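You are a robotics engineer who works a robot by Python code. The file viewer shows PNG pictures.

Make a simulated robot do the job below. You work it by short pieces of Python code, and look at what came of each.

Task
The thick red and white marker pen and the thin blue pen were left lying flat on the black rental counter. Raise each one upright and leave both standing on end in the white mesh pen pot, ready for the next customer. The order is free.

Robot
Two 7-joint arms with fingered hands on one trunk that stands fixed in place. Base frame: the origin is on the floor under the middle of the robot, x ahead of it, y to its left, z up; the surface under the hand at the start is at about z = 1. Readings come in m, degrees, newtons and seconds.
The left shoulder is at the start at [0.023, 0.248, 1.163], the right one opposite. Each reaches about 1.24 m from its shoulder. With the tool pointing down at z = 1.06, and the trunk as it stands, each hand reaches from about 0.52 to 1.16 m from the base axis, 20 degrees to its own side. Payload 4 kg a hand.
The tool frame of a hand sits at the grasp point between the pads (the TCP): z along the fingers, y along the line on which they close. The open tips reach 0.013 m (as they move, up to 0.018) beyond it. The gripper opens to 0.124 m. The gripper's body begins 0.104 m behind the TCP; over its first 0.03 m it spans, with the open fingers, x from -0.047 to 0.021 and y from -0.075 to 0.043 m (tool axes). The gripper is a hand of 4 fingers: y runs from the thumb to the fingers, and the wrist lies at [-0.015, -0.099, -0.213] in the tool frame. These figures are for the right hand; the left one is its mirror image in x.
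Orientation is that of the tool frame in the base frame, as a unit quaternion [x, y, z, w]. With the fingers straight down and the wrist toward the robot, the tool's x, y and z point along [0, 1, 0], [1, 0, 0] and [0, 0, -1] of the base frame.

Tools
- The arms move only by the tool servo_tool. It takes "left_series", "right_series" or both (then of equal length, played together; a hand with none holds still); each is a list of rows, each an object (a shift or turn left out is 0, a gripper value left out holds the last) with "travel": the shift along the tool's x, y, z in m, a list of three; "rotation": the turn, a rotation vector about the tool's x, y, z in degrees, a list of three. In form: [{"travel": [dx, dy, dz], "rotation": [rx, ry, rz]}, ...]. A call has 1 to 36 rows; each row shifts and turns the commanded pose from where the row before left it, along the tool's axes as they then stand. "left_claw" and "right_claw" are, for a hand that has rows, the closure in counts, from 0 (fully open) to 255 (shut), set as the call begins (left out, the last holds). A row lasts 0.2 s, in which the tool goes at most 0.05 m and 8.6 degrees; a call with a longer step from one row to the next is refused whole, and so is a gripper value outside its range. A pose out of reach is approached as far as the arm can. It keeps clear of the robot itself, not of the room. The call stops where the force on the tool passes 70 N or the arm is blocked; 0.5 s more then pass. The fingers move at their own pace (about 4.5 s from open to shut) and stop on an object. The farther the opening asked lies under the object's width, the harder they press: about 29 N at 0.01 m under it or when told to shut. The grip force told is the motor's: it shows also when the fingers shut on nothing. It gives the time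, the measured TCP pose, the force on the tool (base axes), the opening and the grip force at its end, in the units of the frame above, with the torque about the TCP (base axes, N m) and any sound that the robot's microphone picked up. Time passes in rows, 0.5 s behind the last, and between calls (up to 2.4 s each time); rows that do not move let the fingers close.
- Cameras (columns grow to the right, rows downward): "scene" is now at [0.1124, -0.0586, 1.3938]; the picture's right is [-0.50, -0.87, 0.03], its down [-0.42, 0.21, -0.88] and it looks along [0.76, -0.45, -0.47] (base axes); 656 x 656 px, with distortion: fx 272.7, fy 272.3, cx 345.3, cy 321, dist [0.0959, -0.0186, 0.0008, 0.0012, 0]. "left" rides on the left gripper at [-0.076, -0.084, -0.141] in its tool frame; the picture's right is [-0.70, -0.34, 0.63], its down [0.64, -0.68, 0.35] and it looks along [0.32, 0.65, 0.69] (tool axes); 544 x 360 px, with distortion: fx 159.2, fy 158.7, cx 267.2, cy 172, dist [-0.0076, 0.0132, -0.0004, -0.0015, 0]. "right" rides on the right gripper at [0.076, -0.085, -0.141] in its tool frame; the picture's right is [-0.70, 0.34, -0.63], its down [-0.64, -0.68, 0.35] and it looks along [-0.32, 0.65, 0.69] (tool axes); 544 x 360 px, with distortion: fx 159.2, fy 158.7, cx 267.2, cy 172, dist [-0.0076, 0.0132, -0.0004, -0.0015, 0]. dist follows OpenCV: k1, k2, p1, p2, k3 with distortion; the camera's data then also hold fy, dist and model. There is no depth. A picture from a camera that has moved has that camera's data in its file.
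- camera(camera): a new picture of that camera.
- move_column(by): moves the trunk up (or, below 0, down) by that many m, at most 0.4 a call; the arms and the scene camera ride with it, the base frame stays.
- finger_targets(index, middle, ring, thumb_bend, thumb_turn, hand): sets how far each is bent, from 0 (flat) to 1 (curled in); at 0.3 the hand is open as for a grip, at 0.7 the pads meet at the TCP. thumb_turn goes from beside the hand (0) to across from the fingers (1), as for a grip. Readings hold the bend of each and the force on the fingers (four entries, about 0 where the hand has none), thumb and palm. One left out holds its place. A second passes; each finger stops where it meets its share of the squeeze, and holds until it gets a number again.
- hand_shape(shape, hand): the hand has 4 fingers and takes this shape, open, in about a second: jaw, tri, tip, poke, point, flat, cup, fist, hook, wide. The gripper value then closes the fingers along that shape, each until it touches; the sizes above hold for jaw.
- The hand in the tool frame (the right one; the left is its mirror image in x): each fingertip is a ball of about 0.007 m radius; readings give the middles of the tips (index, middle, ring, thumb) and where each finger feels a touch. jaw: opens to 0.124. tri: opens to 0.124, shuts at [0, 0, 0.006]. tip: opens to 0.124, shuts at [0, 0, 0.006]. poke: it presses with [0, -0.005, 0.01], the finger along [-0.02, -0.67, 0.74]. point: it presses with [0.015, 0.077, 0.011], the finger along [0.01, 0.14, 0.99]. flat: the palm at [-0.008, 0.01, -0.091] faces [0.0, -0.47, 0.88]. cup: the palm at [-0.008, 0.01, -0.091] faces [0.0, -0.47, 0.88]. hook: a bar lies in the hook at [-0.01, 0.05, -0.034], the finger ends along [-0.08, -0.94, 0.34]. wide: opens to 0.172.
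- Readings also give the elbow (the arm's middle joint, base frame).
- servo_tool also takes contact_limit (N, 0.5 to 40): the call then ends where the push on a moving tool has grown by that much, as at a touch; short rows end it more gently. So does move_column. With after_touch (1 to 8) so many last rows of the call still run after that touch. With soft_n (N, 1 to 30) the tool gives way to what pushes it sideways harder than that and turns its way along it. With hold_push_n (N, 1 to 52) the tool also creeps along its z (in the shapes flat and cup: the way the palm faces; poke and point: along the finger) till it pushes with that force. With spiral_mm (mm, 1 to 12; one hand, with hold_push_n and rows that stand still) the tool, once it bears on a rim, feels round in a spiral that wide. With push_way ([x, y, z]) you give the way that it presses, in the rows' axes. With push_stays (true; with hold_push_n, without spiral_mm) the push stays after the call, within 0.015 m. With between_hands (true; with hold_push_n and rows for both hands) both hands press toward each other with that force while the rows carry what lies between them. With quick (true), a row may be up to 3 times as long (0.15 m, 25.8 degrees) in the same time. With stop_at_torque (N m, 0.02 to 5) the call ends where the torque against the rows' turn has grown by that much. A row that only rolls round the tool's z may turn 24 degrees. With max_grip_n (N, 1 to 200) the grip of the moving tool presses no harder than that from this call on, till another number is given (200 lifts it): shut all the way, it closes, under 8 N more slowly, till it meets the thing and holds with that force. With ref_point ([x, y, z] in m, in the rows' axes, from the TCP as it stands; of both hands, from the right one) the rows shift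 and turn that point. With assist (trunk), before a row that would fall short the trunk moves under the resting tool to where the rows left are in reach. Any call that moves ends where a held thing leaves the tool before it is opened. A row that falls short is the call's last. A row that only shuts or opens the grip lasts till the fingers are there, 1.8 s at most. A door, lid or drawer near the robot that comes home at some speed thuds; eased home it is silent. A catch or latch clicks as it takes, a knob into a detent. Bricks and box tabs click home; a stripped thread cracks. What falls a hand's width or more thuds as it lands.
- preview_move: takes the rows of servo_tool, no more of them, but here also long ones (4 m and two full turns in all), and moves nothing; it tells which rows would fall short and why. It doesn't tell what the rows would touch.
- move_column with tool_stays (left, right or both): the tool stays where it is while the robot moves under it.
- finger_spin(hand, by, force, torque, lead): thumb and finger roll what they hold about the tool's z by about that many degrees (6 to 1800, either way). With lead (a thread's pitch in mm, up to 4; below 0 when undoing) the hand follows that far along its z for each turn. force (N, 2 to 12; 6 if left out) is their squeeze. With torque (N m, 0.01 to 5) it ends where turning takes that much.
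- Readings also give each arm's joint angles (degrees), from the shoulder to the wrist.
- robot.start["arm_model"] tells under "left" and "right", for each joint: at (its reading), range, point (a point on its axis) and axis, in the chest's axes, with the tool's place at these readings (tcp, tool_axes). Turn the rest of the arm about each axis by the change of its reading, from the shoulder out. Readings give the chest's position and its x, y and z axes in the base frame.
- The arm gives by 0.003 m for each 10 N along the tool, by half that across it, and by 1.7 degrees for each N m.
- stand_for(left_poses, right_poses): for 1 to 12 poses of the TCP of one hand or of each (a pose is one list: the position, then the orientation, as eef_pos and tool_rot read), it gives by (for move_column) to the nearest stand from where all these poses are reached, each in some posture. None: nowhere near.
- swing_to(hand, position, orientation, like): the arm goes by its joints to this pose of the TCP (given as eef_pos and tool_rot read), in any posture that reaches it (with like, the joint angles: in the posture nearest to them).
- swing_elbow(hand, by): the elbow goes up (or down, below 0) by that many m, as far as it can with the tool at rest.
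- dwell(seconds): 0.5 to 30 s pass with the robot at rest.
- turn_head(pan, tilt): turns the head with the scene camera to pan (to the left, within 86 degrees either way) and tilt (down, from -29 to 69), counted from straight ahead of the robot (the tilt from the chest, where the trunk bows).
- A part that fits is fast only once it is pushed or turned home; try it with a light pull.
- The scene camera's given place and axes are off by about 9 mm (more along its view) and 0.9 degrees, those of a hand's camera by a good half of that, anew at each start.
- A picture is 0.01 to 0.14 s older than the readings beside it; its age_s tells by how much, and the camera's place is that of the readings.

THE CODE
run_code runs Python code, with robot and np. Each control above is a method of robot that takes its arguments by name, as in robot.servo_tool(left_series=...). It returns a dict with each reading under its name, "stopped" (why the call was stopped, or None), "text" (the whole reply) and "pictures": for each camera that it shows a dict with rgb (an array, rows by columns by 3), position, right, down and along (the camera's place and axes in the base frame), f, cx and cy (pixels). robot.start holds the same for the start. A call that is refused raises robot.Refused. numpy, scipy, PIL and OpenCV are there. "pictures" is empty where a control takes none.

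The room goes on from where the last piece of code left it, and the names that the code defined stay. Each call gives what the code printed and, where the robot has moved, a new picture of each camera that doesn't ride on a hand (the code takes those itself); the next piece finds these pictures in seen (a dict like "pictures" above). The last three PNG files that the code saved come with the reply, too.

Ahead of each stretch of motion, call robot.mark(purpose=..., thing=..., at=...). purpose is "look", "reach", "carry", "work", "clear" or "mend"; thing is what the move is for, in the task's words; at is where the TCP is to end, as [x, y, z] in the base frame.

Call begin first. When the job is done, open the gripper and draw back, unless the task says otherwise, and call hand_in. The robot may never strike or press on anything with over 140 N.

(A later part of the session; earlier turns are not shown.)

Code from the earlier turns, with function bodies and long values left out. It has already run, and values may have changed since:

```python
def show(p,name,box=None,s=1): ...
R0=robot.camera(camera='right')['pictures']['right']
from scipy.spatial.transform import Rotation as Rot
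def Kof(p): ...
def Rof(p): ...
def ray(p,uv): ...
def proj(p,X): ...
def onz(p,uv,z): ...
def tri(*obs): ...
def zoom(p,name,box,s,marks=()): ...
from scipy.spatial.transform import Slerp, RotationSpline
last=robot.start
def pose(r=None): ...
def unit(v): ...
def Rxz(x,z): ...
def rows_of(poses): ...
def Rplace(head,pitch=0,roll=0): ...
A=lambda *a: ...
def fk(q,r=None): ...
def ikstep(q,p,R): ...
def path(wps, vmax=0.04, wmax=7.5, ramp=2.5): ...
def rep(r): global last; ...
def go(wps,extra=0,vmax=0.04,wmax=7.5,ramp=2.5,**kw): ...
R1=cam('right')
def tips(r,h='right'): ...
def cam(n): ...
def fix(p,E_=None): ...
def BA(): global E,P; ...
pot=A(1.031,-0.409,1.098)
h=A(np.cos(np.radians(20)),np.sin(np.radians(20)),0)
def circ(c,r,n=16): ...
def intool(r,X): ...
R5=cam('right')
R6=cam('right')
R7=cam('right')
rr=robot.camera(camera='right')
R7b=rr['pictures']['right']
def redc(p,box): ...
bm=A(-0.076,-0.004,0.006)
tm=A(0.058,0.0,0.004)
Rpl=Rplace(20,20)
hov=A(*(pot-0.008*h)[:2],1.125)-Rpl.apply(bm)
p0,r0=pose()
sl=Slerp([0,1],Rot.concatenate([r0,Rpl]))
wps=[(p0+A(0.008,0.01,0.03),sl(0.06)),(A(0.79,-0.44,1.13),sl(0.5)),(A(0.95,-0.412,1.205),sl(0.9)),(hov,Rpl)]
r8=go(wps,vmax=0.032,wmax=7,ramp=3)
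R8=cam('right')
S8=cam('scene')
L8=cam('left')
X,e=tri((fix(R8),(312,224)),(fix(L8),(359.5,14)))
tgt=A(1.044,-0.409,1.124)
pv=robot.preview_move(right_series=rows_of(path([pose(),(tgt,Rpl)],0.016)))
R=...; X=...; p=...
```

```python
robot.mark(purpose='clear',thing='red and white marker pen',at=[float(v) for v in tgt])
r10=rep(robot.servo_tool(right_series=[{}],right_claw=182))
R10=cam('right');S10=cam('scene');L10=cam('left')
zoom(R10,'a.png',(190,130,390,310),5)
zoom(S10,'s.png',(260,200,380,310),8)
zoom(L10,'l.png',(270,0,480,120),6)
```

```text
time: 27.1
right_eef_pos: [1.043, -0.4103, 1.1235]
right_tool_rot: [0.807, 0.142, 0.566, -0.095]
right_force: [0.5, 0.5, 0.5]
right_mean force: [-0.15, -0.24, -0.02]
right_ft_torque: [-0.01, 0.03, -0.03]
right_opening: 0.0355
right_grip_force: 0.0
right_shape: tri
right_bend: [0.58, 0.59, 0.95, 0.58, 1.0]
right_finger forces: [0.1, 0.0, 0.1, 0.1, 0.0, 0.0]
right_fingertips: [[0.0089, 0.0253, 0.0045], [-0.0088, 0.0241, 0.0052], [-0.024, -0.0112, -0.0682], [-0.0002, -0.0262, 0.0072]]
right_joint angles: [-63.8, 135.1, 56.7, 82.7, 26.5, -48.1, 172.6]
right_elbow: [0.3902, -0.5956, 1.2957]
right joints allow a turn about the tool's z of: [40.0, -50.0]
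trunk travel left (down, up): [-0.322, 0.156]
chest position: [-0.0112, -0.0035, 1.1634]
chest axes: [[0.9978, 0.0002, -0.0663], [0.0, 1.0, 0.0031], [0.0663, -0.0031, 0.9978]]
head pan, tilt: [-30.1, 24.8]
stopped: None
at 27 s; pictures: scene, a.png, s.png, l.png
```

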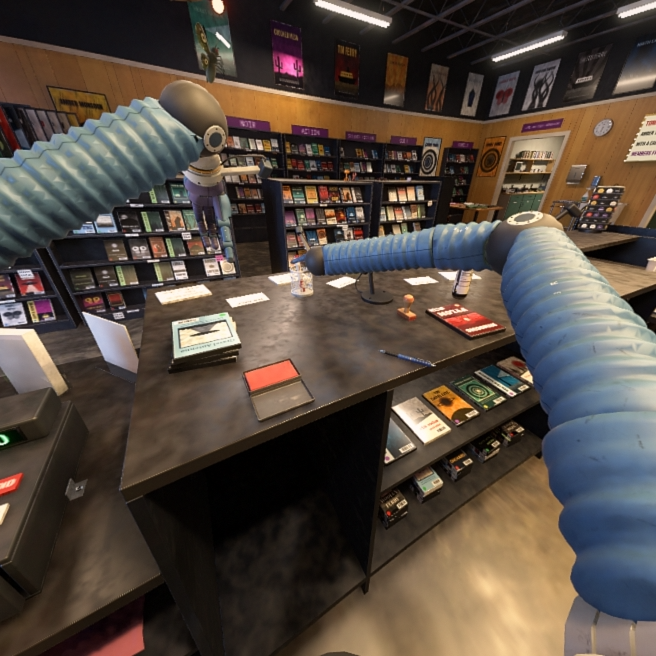

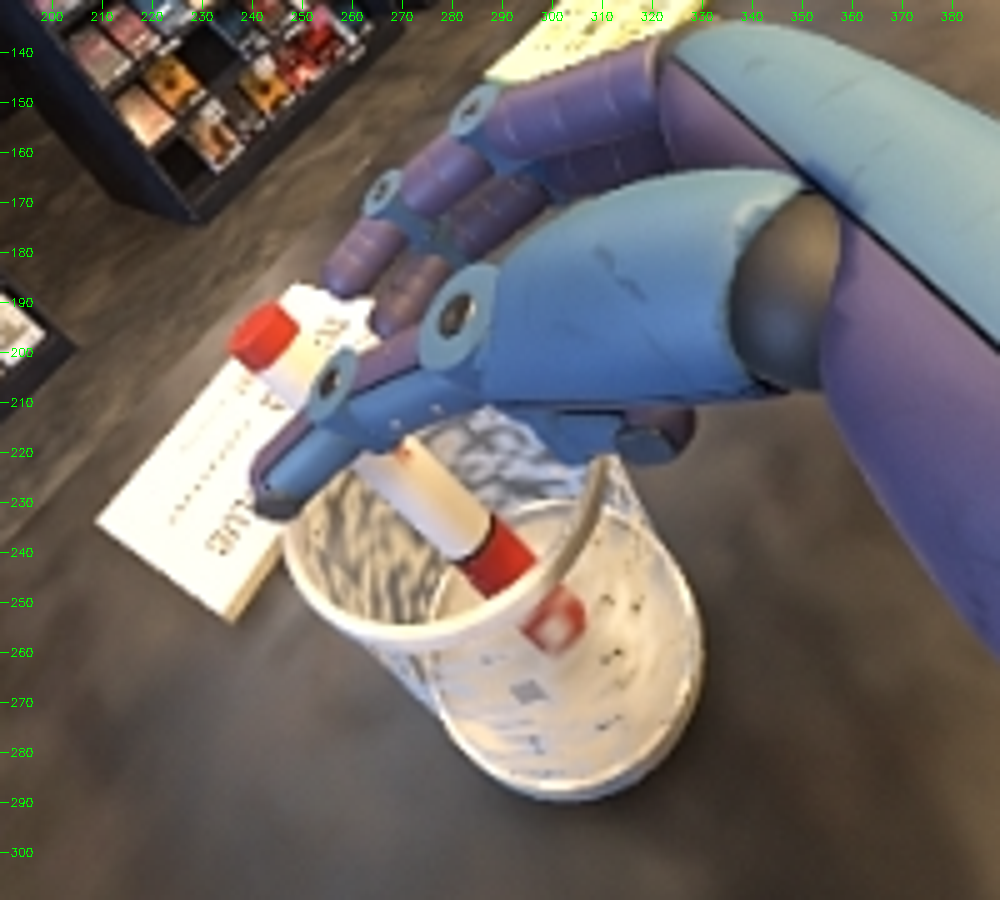

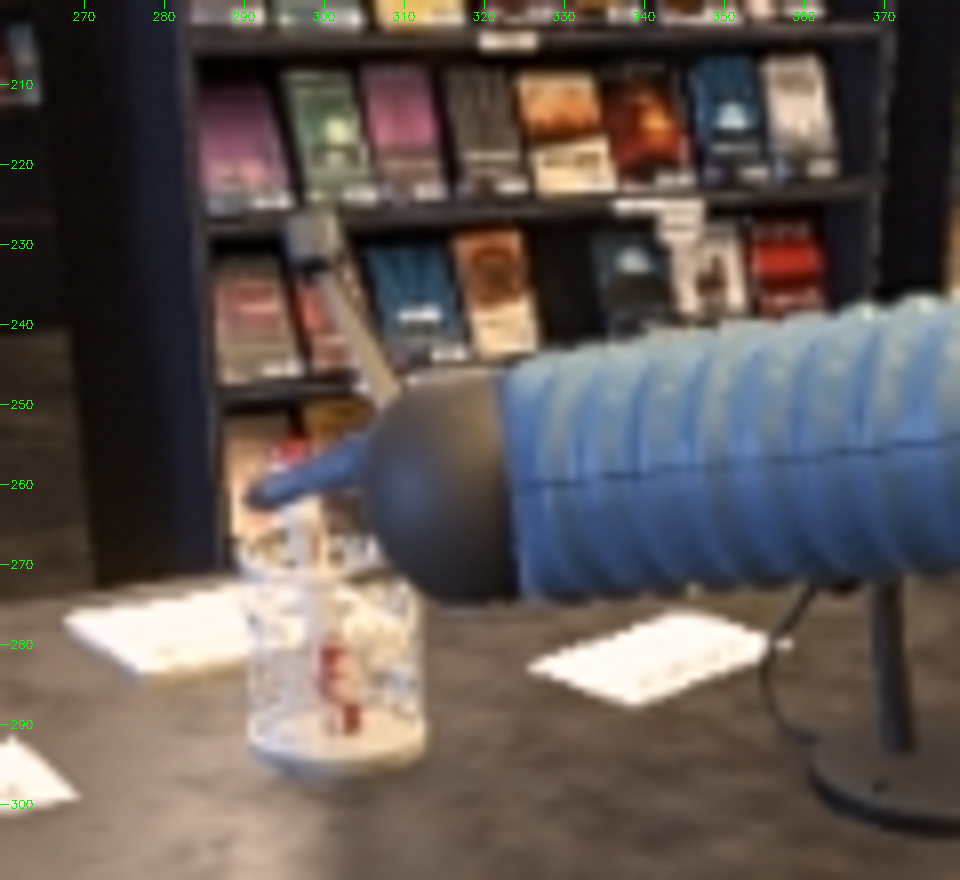

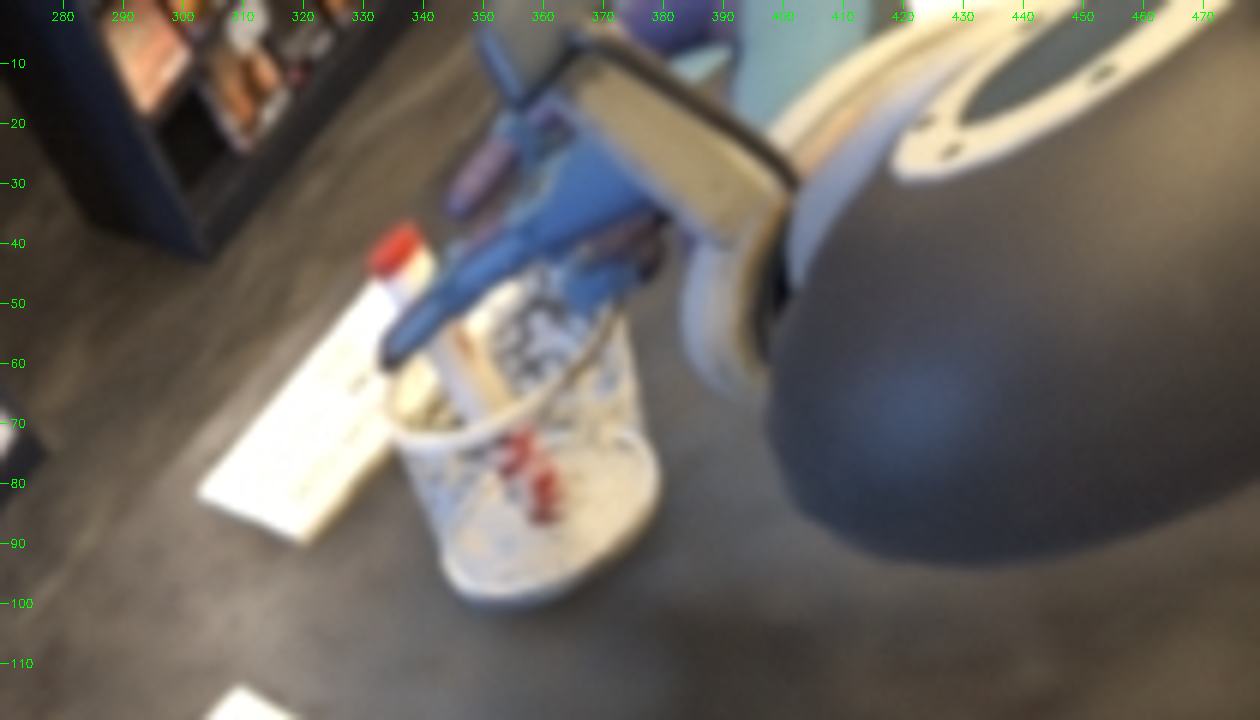

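```python
mtop,e=tri((fix(R10),(241.5,195.5)),(fix(L10),(334.5,40.5)));mbot,e2_=tri((fix(R10),(302.5,256)),(fix(L10),(360.5,85)),(fix(S10),(303,290.5)))
print('marker',mtop,mbot,e,e2_)
pt=onz(fix(R1),(130.8,272),1.0045);pb=onz(fix(R0),(76.2,215),1.0045)
print(pt,pb,onz(fix(R0),(101.3,135.3),1.0045))
up=unit(pt-pb);Rp=Rxz(up,[0,0,-1])*Rot.from_rotvec([np.radians(2.5),0,0])
gp=pt-0.064*up;gp[2]=1.0135
p0,r0=pose();sl=Slerp([0,1],Rot.concatenate([r0,Rp]))
wps=[(p0+r0.apply([0,0,-0.045])+A(0,0,0.012),r0),(A(0.75,-0.445,1.17),sl(0.45)),(gp+A(0.035,0.003,0.095),sl(0.92)),(gp+A(0,0,0.035),Rp)]
pp=path([pose()]+wps)
q=np.array(last['right_joint angles'])
for p,R in pp[::2]:
    q=ikstep(q,p,R);f=fk(q);print(p,'wr',f[2][5],'el',f[2][3],q.round(0))
pv=robot.preview_move(right_series=rows_of(pp+[(gp,Rp)]));print(pv['text'])
if 'every row is in reach' in pv['text']:
    robot.mark(purpose='reach',thing='blue pen',at=[float(v) for v in gp])
    r11=go(wps)
    R11=cam('right');S11=cam('scene');L11=cam('left')
    X=[pt,pb]+list(tips(r11))
    zoom(R11,'a.png',(175,140,325,280),7,proj(fix(R11),X))
    zoom(S11,'s.png',(280,250,460,380),6,proj(fix(S11),X))
    zoom(L11,'l.png',(300,20,400,110),8)
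```

```text
marker [ 1.0992 -0.4184  1.1149] [ 1.0287 -0.4105  1.0105] [0.0025, 0.0025] [0.0033, 0.0044, 0.0011]
[ 0.5754 -0.4369  1.0045] [ 0.4584 -0.5185  1.0045] [ 0.5747 -0.4381  1.0045]
[ 1.043  -0.4103  1.1235] wr [ 0.816  -0.3858  1.1816] el [ 0.3941 -0.59    1.2909] [-65. 135.  57.  82.  26. -47. 173.]
[ 1.0197 -0.4199  1.1431] wr [ 0.7927 -0.3954  1.2012] el [ 0.3726 -0.6084  1.3004] [-62. 133.  56.  86.  27. -49. 171.]
[ 0.9433 -0.4317  1.1597] wr [ 0.7247 -0.4094  1.2447] el [ 0.3142 -0.6468  1.3269] [-53. 126.  53.  96.  37. -52. 159.]
[ 0.8639 -0.437   1.1666] wr [ 0.66   -0.4149  1.2824] el [ 0.2595 -0.6751  1.3425] [-45. 121.  49. 105.  47. -58. 146.]
[ 0.7842 -0.442   1.1697] wr [ 0.5992 -0.4173  1.3134] el [ 0.2095 -0.6983  1.3442] [-37. 117.  46. 112.  56. -65. 134.]
[ 0.7049 -0.4504  1.1662] wr [ 0.5476 -0.4192  1.3387] el [ 0.1682 -0.7155  1.3379] [-30. 113.  44. 118.  64. -74. 121.]
[ 0.6286 -0.4612  1.1457] wr [ 0.5047 -0.4197  1.3418] el [ 0.1372 -0.7299  1.3207] [-24. 109.  42. 123.  70. -84. 111.]
[ 0.5592 -0.4704  1.1094] wr [ 0.4767 -0.4133  1.3226] el [ 0.1217 -0.738   1.3053] [-22. 106.  39. 128.  74. -93. 103.]
[ 0.5259 -0.4733  1.0559] wr [ 0.4604 -0.4091  1.2729] el [ 0.116  -0.7453  1.2819] [-23. 104.  36. 131.  71. -95. 103.]
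every row is in reach
right fingertips at the last pose, as now bent (base frame): [[0.546, -0.489, 1.008], [0.531, -0.498, 1.008], [0.5, -0.481, 1.082], [0.509, -0.452, 1.008]]
rows 17
time: 31.0
right_eef_pos: [0.5248, -0.4752, 1.0481]
right_tool_rot: [0.954, 0.299, -0.004, -0.024]
right_force: [0.5, -0.1, 0.3]
right_ft_torque: [0.0, 0.0, -0.02]
right_opening: 0.0358
right_grip_force: 0.1
right_shape: tri
right_bend: [0.58, 0.59, 0.95, 0.58, 1.0]
right_finger forces: [0.1, 0.0, 0.1, 0.0, 0.1, 0.0]
right_fingertips: [[0.0089, 0.0253, 0.0045], [-0.0088, 0.0241, 0.0052], [-0.024, -0.0098, -0.0679], [-0.0002, -0.0262, 0.0072]]
right_joint angles: [-25.2, 103.2, 38.3, 132.4, 70.8, -96.9, 103.2]
right_elbow: [0.117, -0.7496, 1.2712]
right joints allow a turn about the tool's z of: [90.0, -260.0]
trunk travel left (down, up): [-0.322, 0.156]
chest position: [-0.0122, -0.0034, 1.1631]
chest axes: [[0.9979, 0.0002, -0.0646], [0.0, 1.0, 0.0037], [0.0646, -0.0037, 0.9979]]
head pan, tilt: [-30.1, 24.8]
stopped: None
at 31 s; pictures: scene, a.png, s.png, l.png
```

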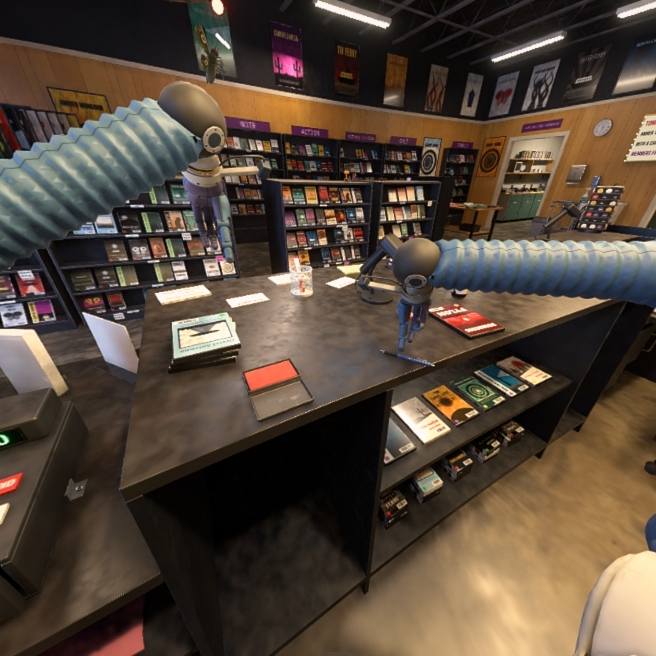

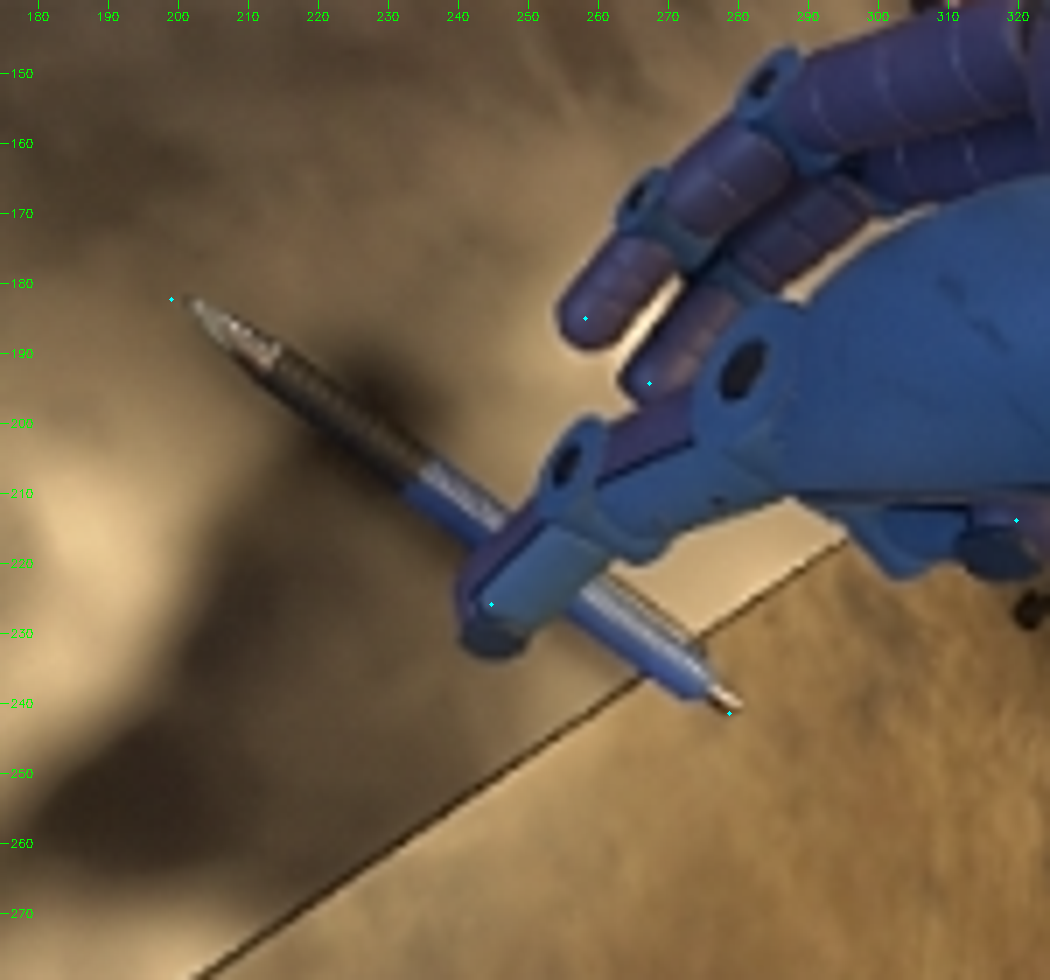

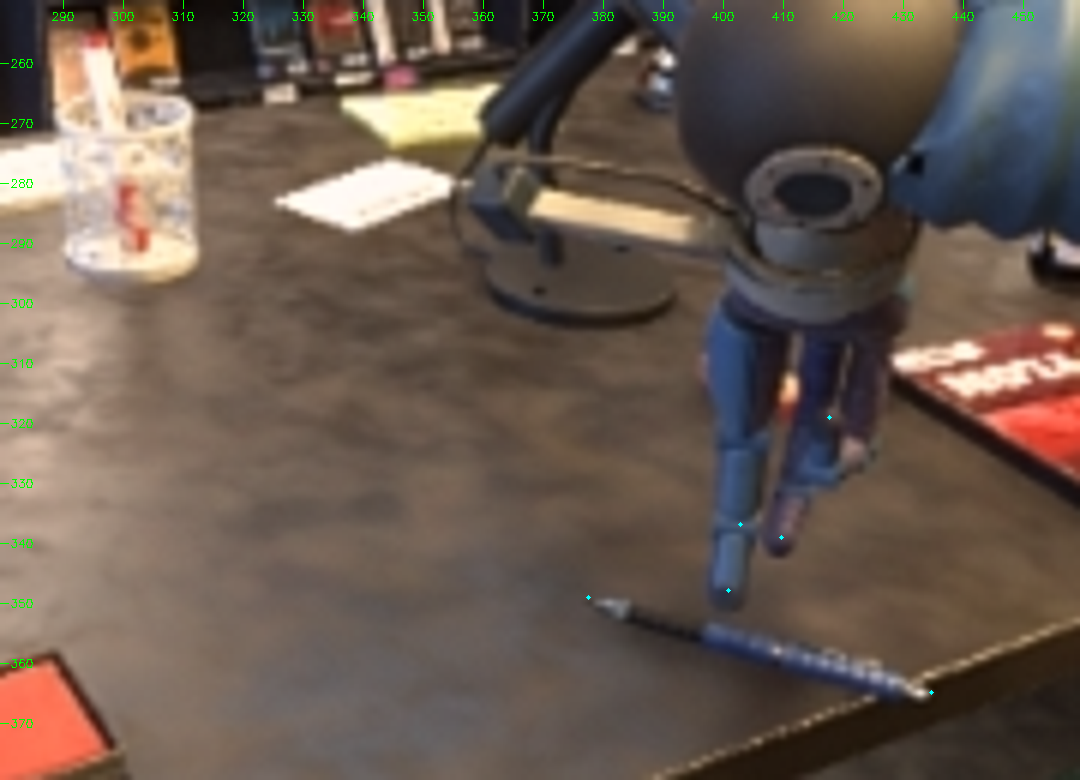

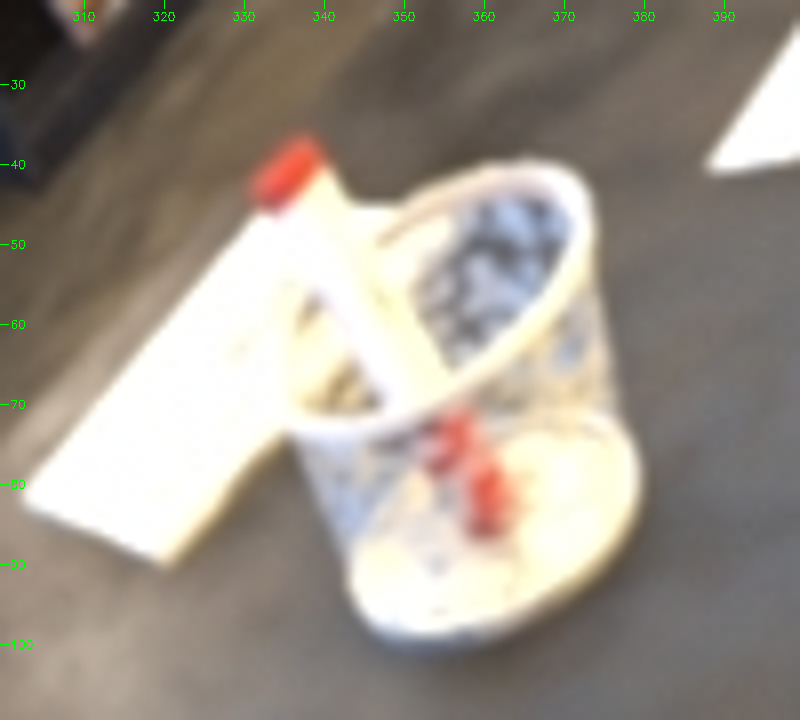

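```python
mtop,e=tri((fix(S11),(295.2,255.5)),(fix(R10),(241.5,195.5)),(fix(L11),(335,40)));print('marker top',mtop,e)
pt2=onz(fix(R11),(201.3,182),1.0047);pb2=onz(fix(R11),(280.3,241),1.0047)
print(pt2,pb2,intool(r11,pt2),intool(r11,pb2))
up=unit(unit(pt2-pb2)*2+unit(pt-pb));Rp=Rxz(up,[0,0,-1])*Rot.from_rotvec([np.radians(2.5),0,0])
gp=(pt2*2+pt)/3-0.065*up;gp[2]=1.0133
print(gp)
robot.mark(purpose='reach',thing='blue pen',at=[float(v) for v in gp])
r12=go([(gp+A(0,0,0.015),Rp),(gp,Rp)],vmax=0.011,ramp=3,right_claw=198)
R12=cam('right');S12=cam('scene')
X=[pt2,pb2]+list(tips(r12))
zoom(R12,'a.png',(190,145,320,265),8,proj(fix(R12),X))
zoom(S12,'s.png',(365,315,445,380),12)
```

```text
marker top [ 1.0727 -0.4083  1.1331] [0.0015, 0.0039, 0.0026]
[ 0.575  -0.4396  1.0047] [ 0.4575 -0.5216  1.0047] [0.0613 0.0015 0.0438] [-0.082   0.0018  0.0428]
[ 0.5218 -0.4759  1.0133]
rows 7
time: 32.9
right_eef_pos: [0.5217, -0.4739, 1.0149]
right_tool_rot: [0.953, 0.302, -0.01, -0.022]
right_force: [-0.4, -0.2, -0.2]
right_ft_torque: [0.04, -0.01, 0.02]
right_opening: 0.0287
right_grip_force: 0.1
right_shape: tri
right_bend: [0.61, 0.61, 0.95, 0.61, 1.0]
right_finger forces: [0.0, 0.0, 0.1, 0.1, 0.0, 0.0]
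right_fingertips: [[0.0085, 0.0208, 0.0052], [-0.0087, 0.0211, 0.0049], [-0.024, -0.0098, -0.0679], [-0.0004, -0.0221, 0.0065]]
right_joint angles: [-27.2, 103.2, 36.0, 133.4, 67.9, -95.1, 104.8]
right_elbow: [0.1214, -0.7488, 1.2671]
right joints allow a turn about the tool's z of: [70.0, -270.0]
trunk travel left (down, up): [-0.322, 0.156]
chest position: [-0.0122, -0.0037, 1.1631]
chest axes: [[0.9979, 0.0003, -0.0646], [0.0, 1.0, 0.004], [0.0646, -0.0039, 0.9979]]
head pan, tilt: [-30.1, 24.8]
stopped: None
at 33 s; pictures: scene, a.png, s.png
```

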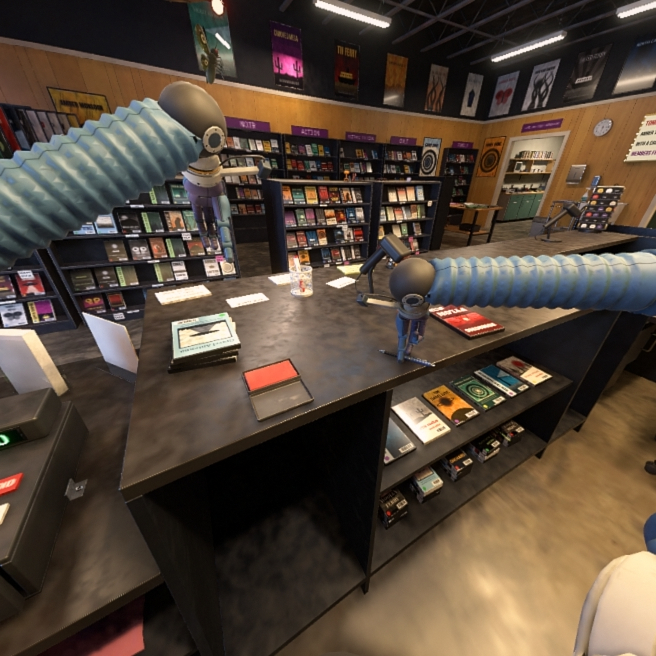

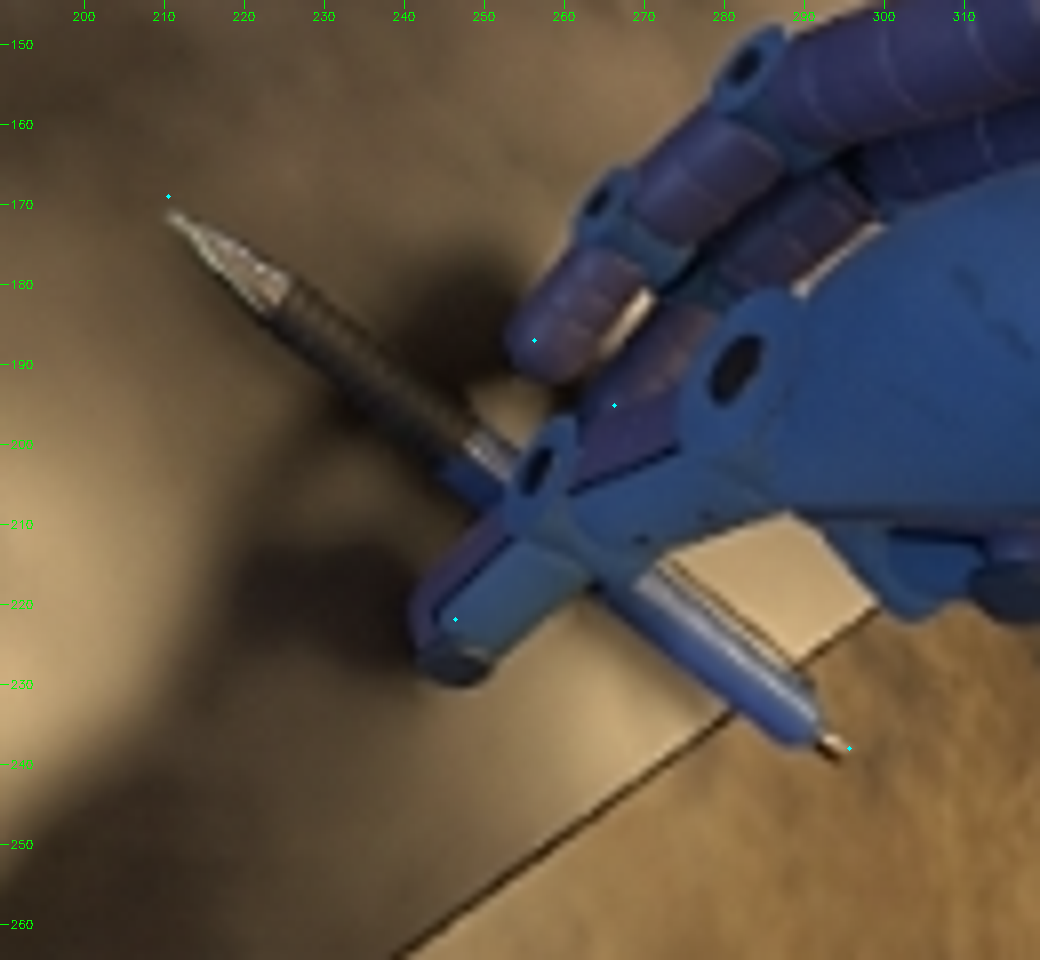

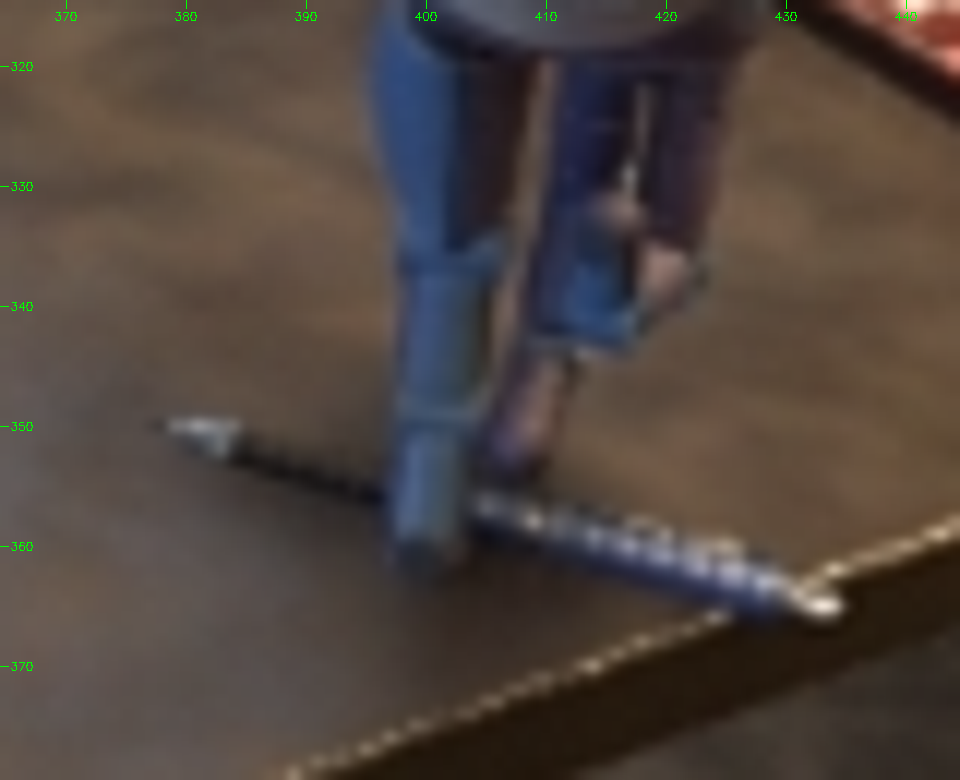

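```python
r13=rep(robot.servo_tool(right_series=[{'travel':[0,0,0.0007]}]*5,contact_limit=2))
```

```text
time: 34.4
right_eef_pos: [0.5218, -0.475, 1.0137]
right_tool_rot: [0.953, 0.301, -0.009, -0.019]
right_force: [-0.3, -0.3, 0.9]
right_ft_torque: [0.02, -0.02, 0.02]
right_opening: 0.028
right_grip_force: 0.1
right_shape: tri
right_bend: [0.61, 0.61, 0.95, 0.61, 1.0]
right_finger forces: [0.4, 0.1, 0.0, 0.0, 0.3, 0.1]
right_fingertips: [[0.0085, 0.0208, 0.0052], [-0.0087, 0.0211, 0.0049], [-0.024, -0.0098, -0.0679], [-0.0004, -0.0221, 0.0065]]
right_touch: [[0.0067, 0.0204, 0.0128], -, -, [0.0003, -0.0213, 0.0145]]
right_joint angles: [-27.2, 103.1, 35.8, 133.4, 67.7, -95.0, 104.8]
right_elbow: [0.1174, -0.7477, 1.2684]
right joints allow a turn about the tool's z of: [70.0, -270.0]
trunk travel left (down, up): [-0.321, 0.156]
chest position: [-0.0123, -0.0036, 1.1631]
chest axes: [[0.9979, 0.0003, -0.0646], [0.0, 1.0, 0.0039], [0.0646, -0.0039, 0.9979]]
head pan, tilt: [-30.1, 24.8]
stopped in row 5 (right hand): the force on the tool changed by as much as was asked; the commanded pose now lies on the row's line, as far along as the tool got
stopped: stopped in row 5 (right hand): the force on the tool changed by as much as was asked; the commanded pose now lies on the row's line, as far along as the tool got
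at 34 s; pictures: scene
```

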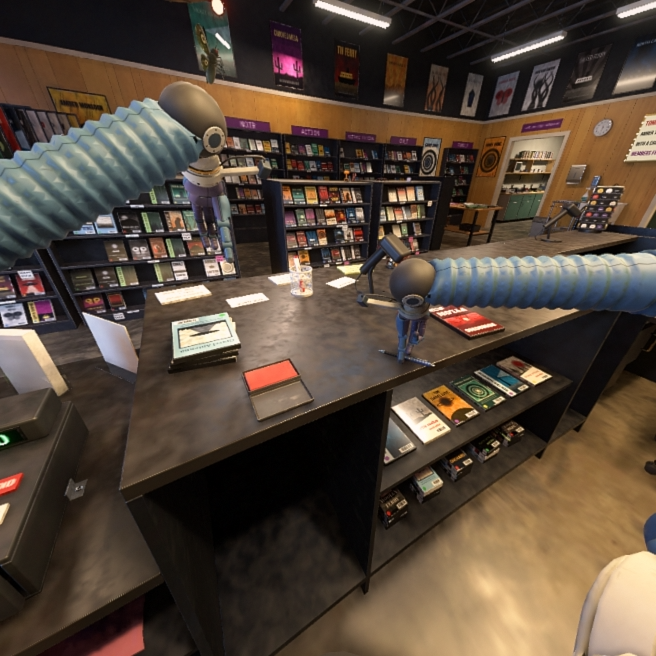

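```python
r14=rep(robot.servo_tool(right_series=[{'travel':[0,0,0.0006]}]+[{}]*3,right_claw=255,max_grip_n=5))
R14=cam('right');S14=cam('scene')
X=[pt2,pb2]+list(tips(r14))
zoom(R14,'a.png',(190,145,320,265),8,proj(fix(R14),X))
zoom(S14,'s.png',(365,315,445,380),12)
```

```text
time: 36.5
right_eef_pos: [0.5208, -0.4738, 1.0126]
right_tool_rot: [0.953, 0.301, -0.009, -0.019]
right_force: [0.6, 0.6, 2.2]
right_mean force: [-0.46, 0.19, 2.27]
right_ft_torque: [0.0, 0.0, 0.07]
right_opening: 0.0067
right_grip_force: 4.9
right_shape: tri
right_bend: [0.68, 0.69, 1.0, 0.67, 1.0]
right_finger forces: [2.5, 2.2, 0.0, 0.0, 5.0, 0.0]
right_fingertips: [[0.0089, 0.0104, 0.0048], [-0.008, 0.0091, 0.0048], [-0.0232, -0.0075, -0.0773], [-0.0001, -0.011, 0.0067]]
right_touch: [[0.0085, 0.0048, 0.0065], [-0.0072, 0.0034, 0.0063], -, [0.0, -0.0055, 0.0068]]
right_joint angles: [-27.2, 103.1, 35.8, 133.5, 67.7, -95.1, 104.9]
right_elbow: [0.1174, -0.7477, 1.2684]
right joints allow a turn about the tool's z of: [70.0, -270.0]
trunk travel left (down, up): [-0.321, 0.156]
chest position: [-0.0124, -0.0035, 1.1631]
chest axes: [[0.9979, 0.0002, -0.0645], [0.0, 1.0, 0.0038], [0.0645, -0.0038, 0.9979]]
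head pan, tilt: [-30.1, 24.8]
stopped: None
at 37 s; pictures: scene, a.png, s.png
```

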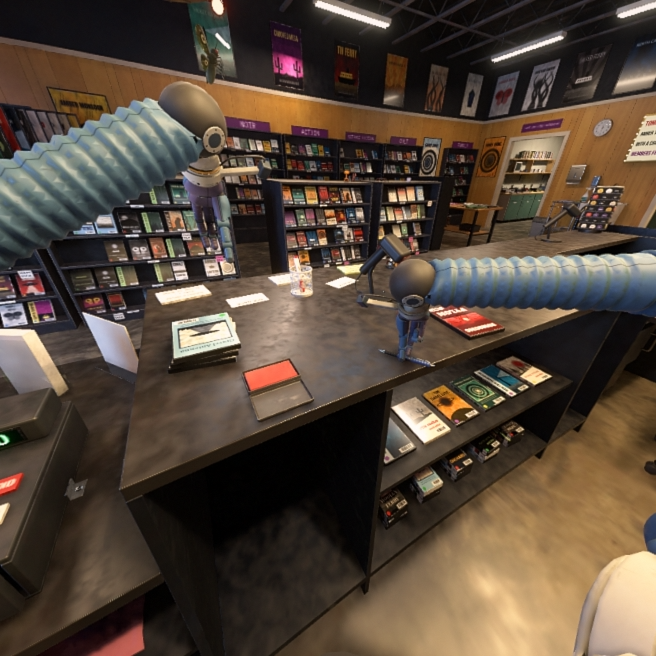

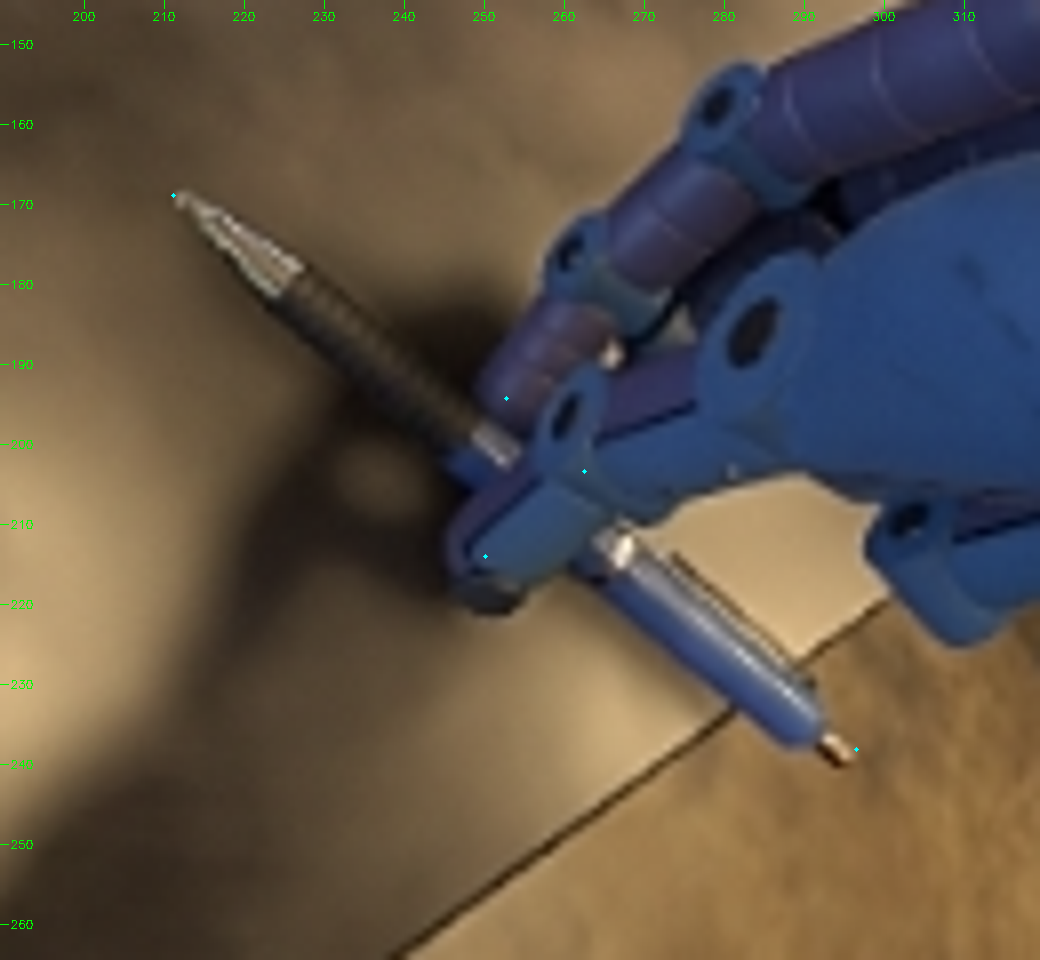

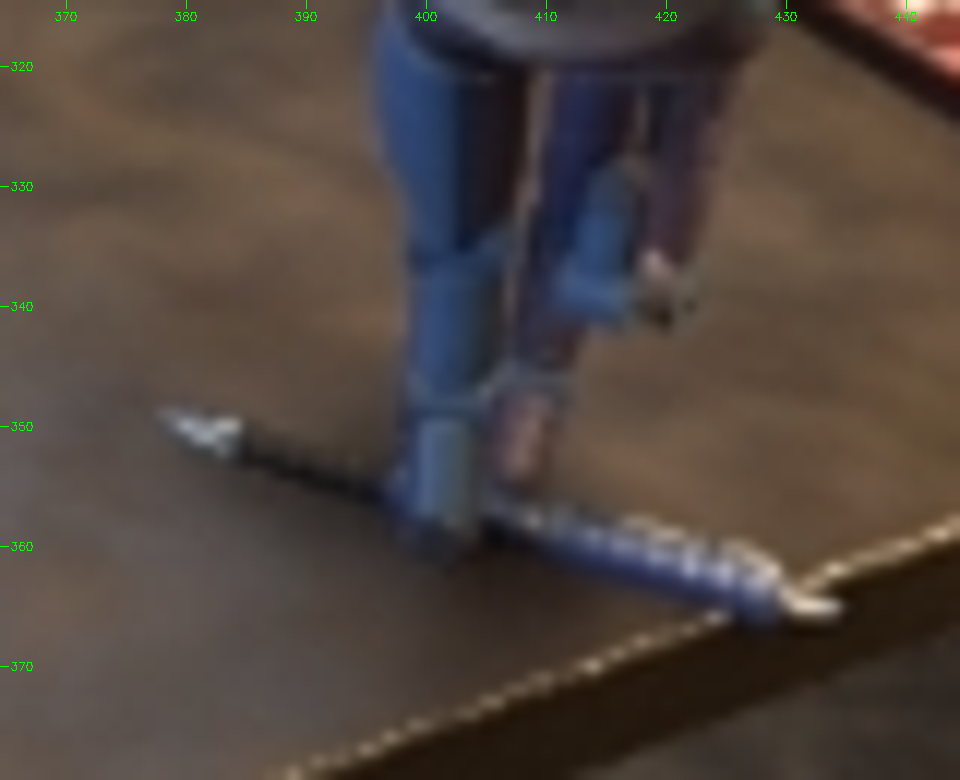

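```python
robot.mark(purpose='carry',thing='blue pen',at=[1.03,-0.42,1.125])
p0,r0=pose()
r15=go([(p0+A(0.002,0,0.010),r0)],vmax=0.0035,ramp=2)
R15=cam('right');S15=cam('scene')
zoom(R15,'a.png',(190,145,320,265),8)
zoom(S15,'s.png',(365,315,445,380),12)
```

```text
rows 5
time: 37.8
right_eef_pos: [0.5228, -0.4741, 1.0244]
right_tool_rot: [0.953, 0.301, -0.01, -0.021]
right_force: [0.1, 0.3, -0.1]
right_ft_torque: [0.02, 0.02, 0.0]
right_opening: 0.0067
right_grip_force: 4.5
right_shape: tri
right_bend: [0.68, 0.68, 1.0, 0.67, 1.0]
right_finger forces: [2.0, 2.2, 0.1, 0.0, 4.2, 0.1]
right_fingertips: [[0.0089, 0.0104, 0.0048], [-0.008, 0.0091, 0.0048], [-0.0241, -0.0083, -0.0776], [-0.0001, -0.011, 0.0067]]
right_touch: [[0.0082, 0.0052, 0.0057], [-0.0078, 0.0037, 0.0071], -, [-0.0003, -0.0051, 0.0071]]
right_joint angles: [-26.4, 103.4, 36.2, 133.1, 68.8, -95.5, 104.3]
right_elbow: [0.1178, -0.7502, 1.2728]
right joints allow a turn about the tool's z of: [70.0, -260.0]
trunk travel left (down, up): [-0.321, 0.156]
chest position: [-0.0122, -0.0036, 1.1631]
chest axes: [[0.9979, 0.0002, -0.0646], [0.0, 1.0, 0.0039], [0.0646, -0.0039, 0.9979]]
head pan, tilt: [-30.1, 24.8]
stopped: None
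at 38 s; pictures: scene, a.png, s.png
```

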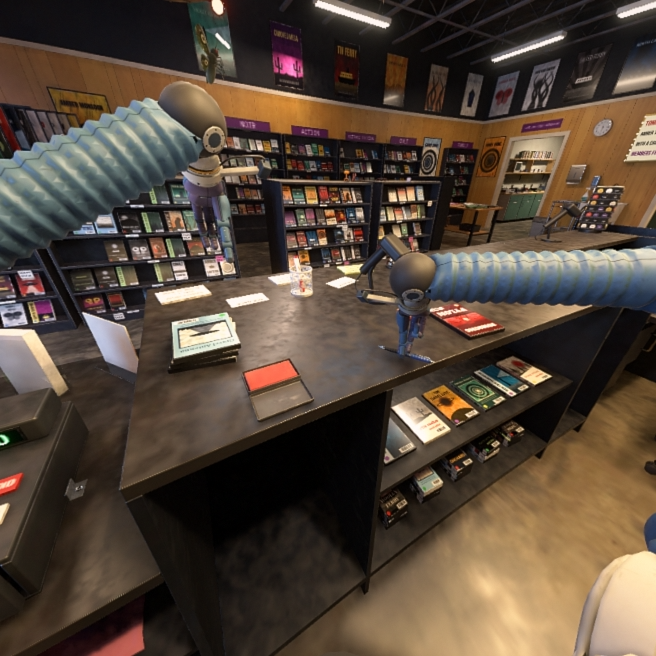

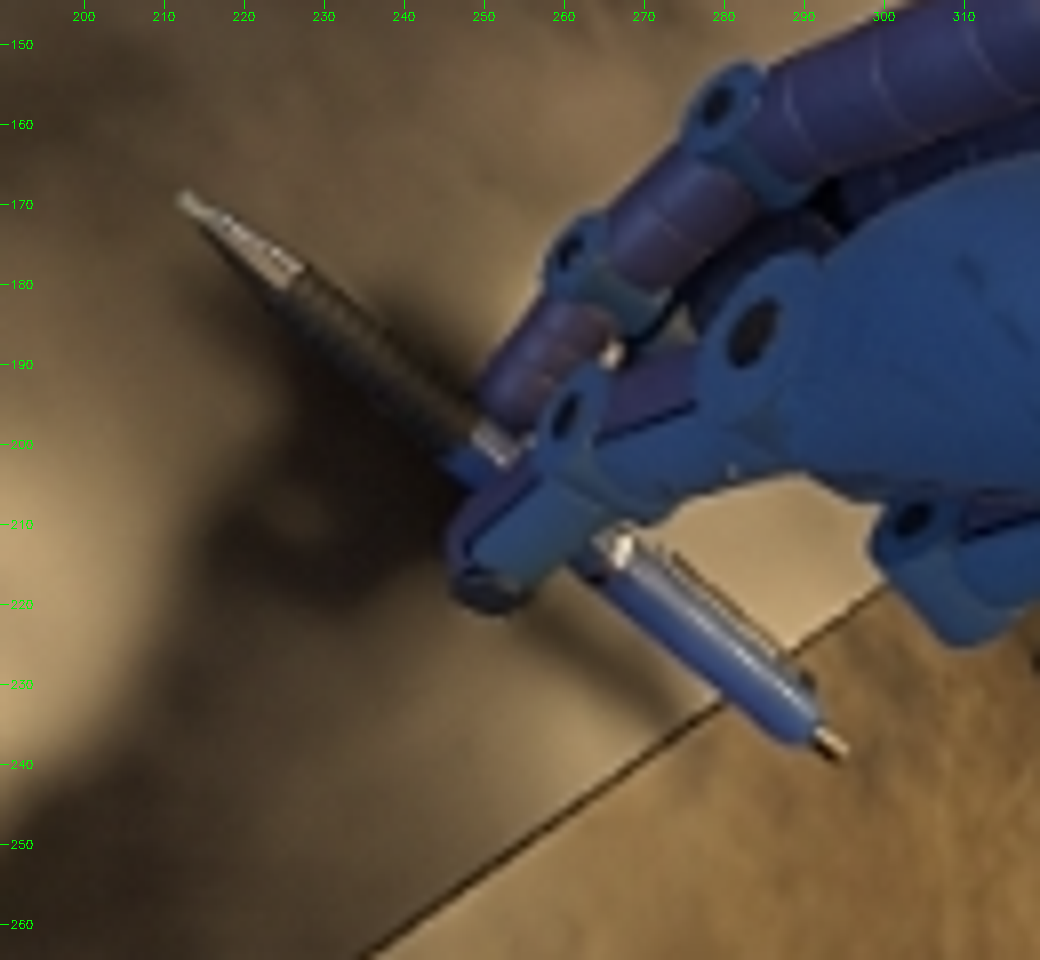

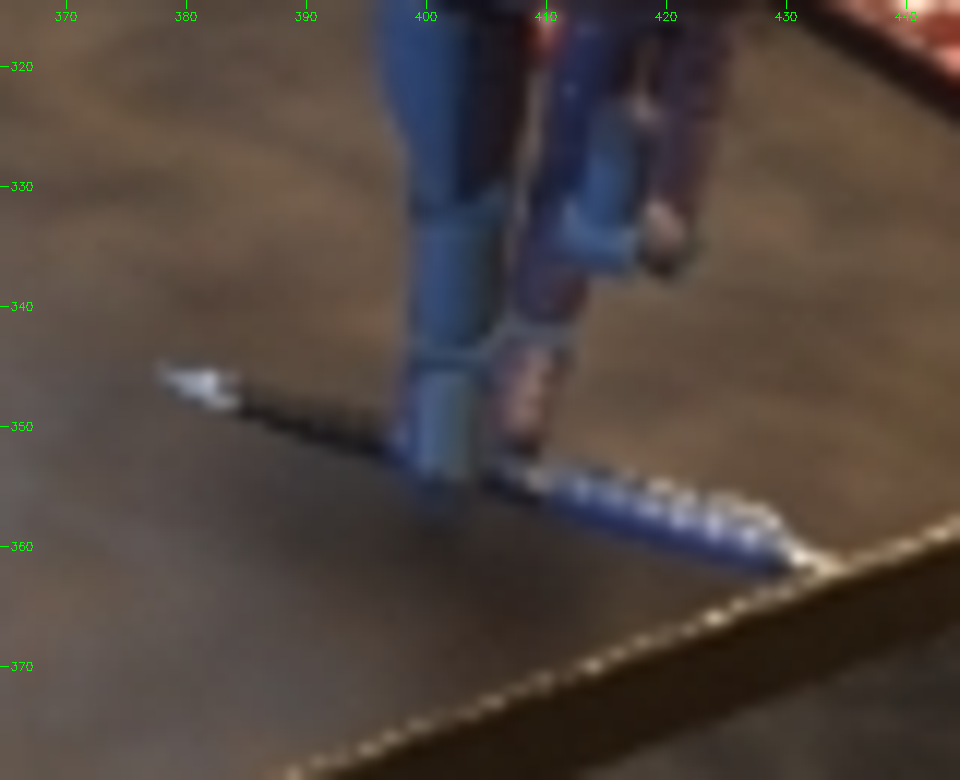

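```python
bp=intool(r14,onz(fix(R14),(295.3,239.5),1.0047));tp=intool(r14,onz(fix(R14),(211.8,168.8),1.0047));print(bp,tp)
Rpl2=Rplace(20,18)
hov=A(1.017,-0.397,1.125)-Rpl2.apply(bp)
tgt=A(hov[0],hov[1],1.122)
p0,r0=pose();sl=Slerp([0,1],Rot.concatenate([r0,Rpl2]))
wps=[(p0+A(0.04,0.008,0.025),sl(0.06)),(A(0.77,-0.425,1.125),sl(0.55)),(A(0.94,-0.40,1.207),sl(0.9)),(hov,Rpl2)]
pp=path([pose()]+wps,0.034,7,3)
print(np.array([p+R.apply(bp) for p,R in pp]))
pv=robot.preview_move(right_series=rows_of(pp+[(tgt,Rpl2)]));print(pv['text'])
if 'every row is in reach' in pv['text']:
    robot.mark(purpose='carry',thing='blue pen',at=[float(v) for v in tgt])
    r16=go(wps,vmax=0.034,wmax=7,ramp=3)
    R16=cam('right');S16=cam('scene');L16=cam('left')
    p,R=pose();X=[p+R.apply(bp),p+R.apply(tp),mtop]+list(tips(r16))+circ(pot,.04)
    zoom(R16,'a.png',(190,150,390,330),5,proj(fix(R16),X))
    zoom(S16,'s.png',(260,200,380,310),8,proj(fix(S16),X))
    zoom(L16,'l.png',(270,0,480,120),6,proj(fix(L16),X))
```

```text
[-0.0777  0.0003  0.0083] [0.0637 0.004  0.0074]
[[ 0.4591 -0.5187  1.0166]
 [ 0.4636 -0.5176  1.0189]
 [ 0.477  -0.5145  1.026 ]
 [ 0.5004 -0.509   1.036 ]
 [ 0.5305 -0.5012  1.0423]
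 [ 0.5618 -0.4928  1.047 ]
 [ 0.5941 -0.4842  1.0509]
 [ 0.6271 -0.4754  1.0546]
 [ 0.6607 -0.4666  1.0588]
 [ 0.6946 -0.458   1.0639]
 [ 0.7285 -0.4499  1.0711]
 [ 0.7606 -0.4425  1.0826]
 [ 0.7917 -0.4356  1.0967]
 [ 0.823  -0.4288  1.1112]
 [ 0.8559 -0.4219  1.1241]
 [ 0.8914 -0.415   1.1323]
 [ 0.9282 -0.4087  1.1328]
 [ 0.9639 -0.4037  1.1312]
 [ 0.9935 -0.3999  1.1285]
 [ 1.0111 -0.3977  1.126 ]
 [ 1.017  -0.397   1.125 ]]
every row is in reach
right fingertips at the last pose, as now bent (base frame): [[1.042, -0.398, 1.129], [1.037, -0.399, 1.113], [0.953, -0.412, 1.123], [1.034, -0.379, 1.12]]
rows 20
time: 42.1
right_eef_pos: [1.0316, -0.3922, 1.1999]
right_tool_rot: [0.796, 0.144, 0.579, -0.103]
right_force: [-0.1, -0.2, 0.1]
right_ft_torque: [-0.01, 0.01, 0.0]
right_opening: 0.0067
right_grip_force: 4.7
right_shape: tri
right_bend: [0.68, 0.68, 1.0, 0.67, 1.0]
right_finger forces: [2.2, 2.2, 0.0, 0.1, 4.2, 0.0]
right_fingertips: [[0.0089, 0.0104, 0.0048], [-0.008, 0.0091, 0.0048], [-0.0241, -0.0083, -0.0776], [-0.0001, -0.011, 0.0067]]
right_touch: [[0.0094, 0.0053, 0.0064], [-0.008, 0.0045, 0.0072], -, [0.0007, -0.0048, 0.0068]]
right_joint angles: [-58.0, 135.2, 56.4, 85.1, 30.6, -49.5, 170.4]
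right_elbow: [0.3769, -0.5937, 1.3303]
right joints allow a turn about the tool's z of: [50.0, -80.0]
trunk travel left (down, up): [-0.321, 0.156]
chest position: [-0.0106, -0.0035, 1.163]
chest axes: [[0.9978, 0.0001, -0.0668], [0.0001, 1.0, 0.0029], [0.0668, -0.0029, 0.9978]]
head pan, tilt: [-30.1, 24.8]
stopped: None
at 42 s; pictures: scene, a.png, s.png, l.png
```

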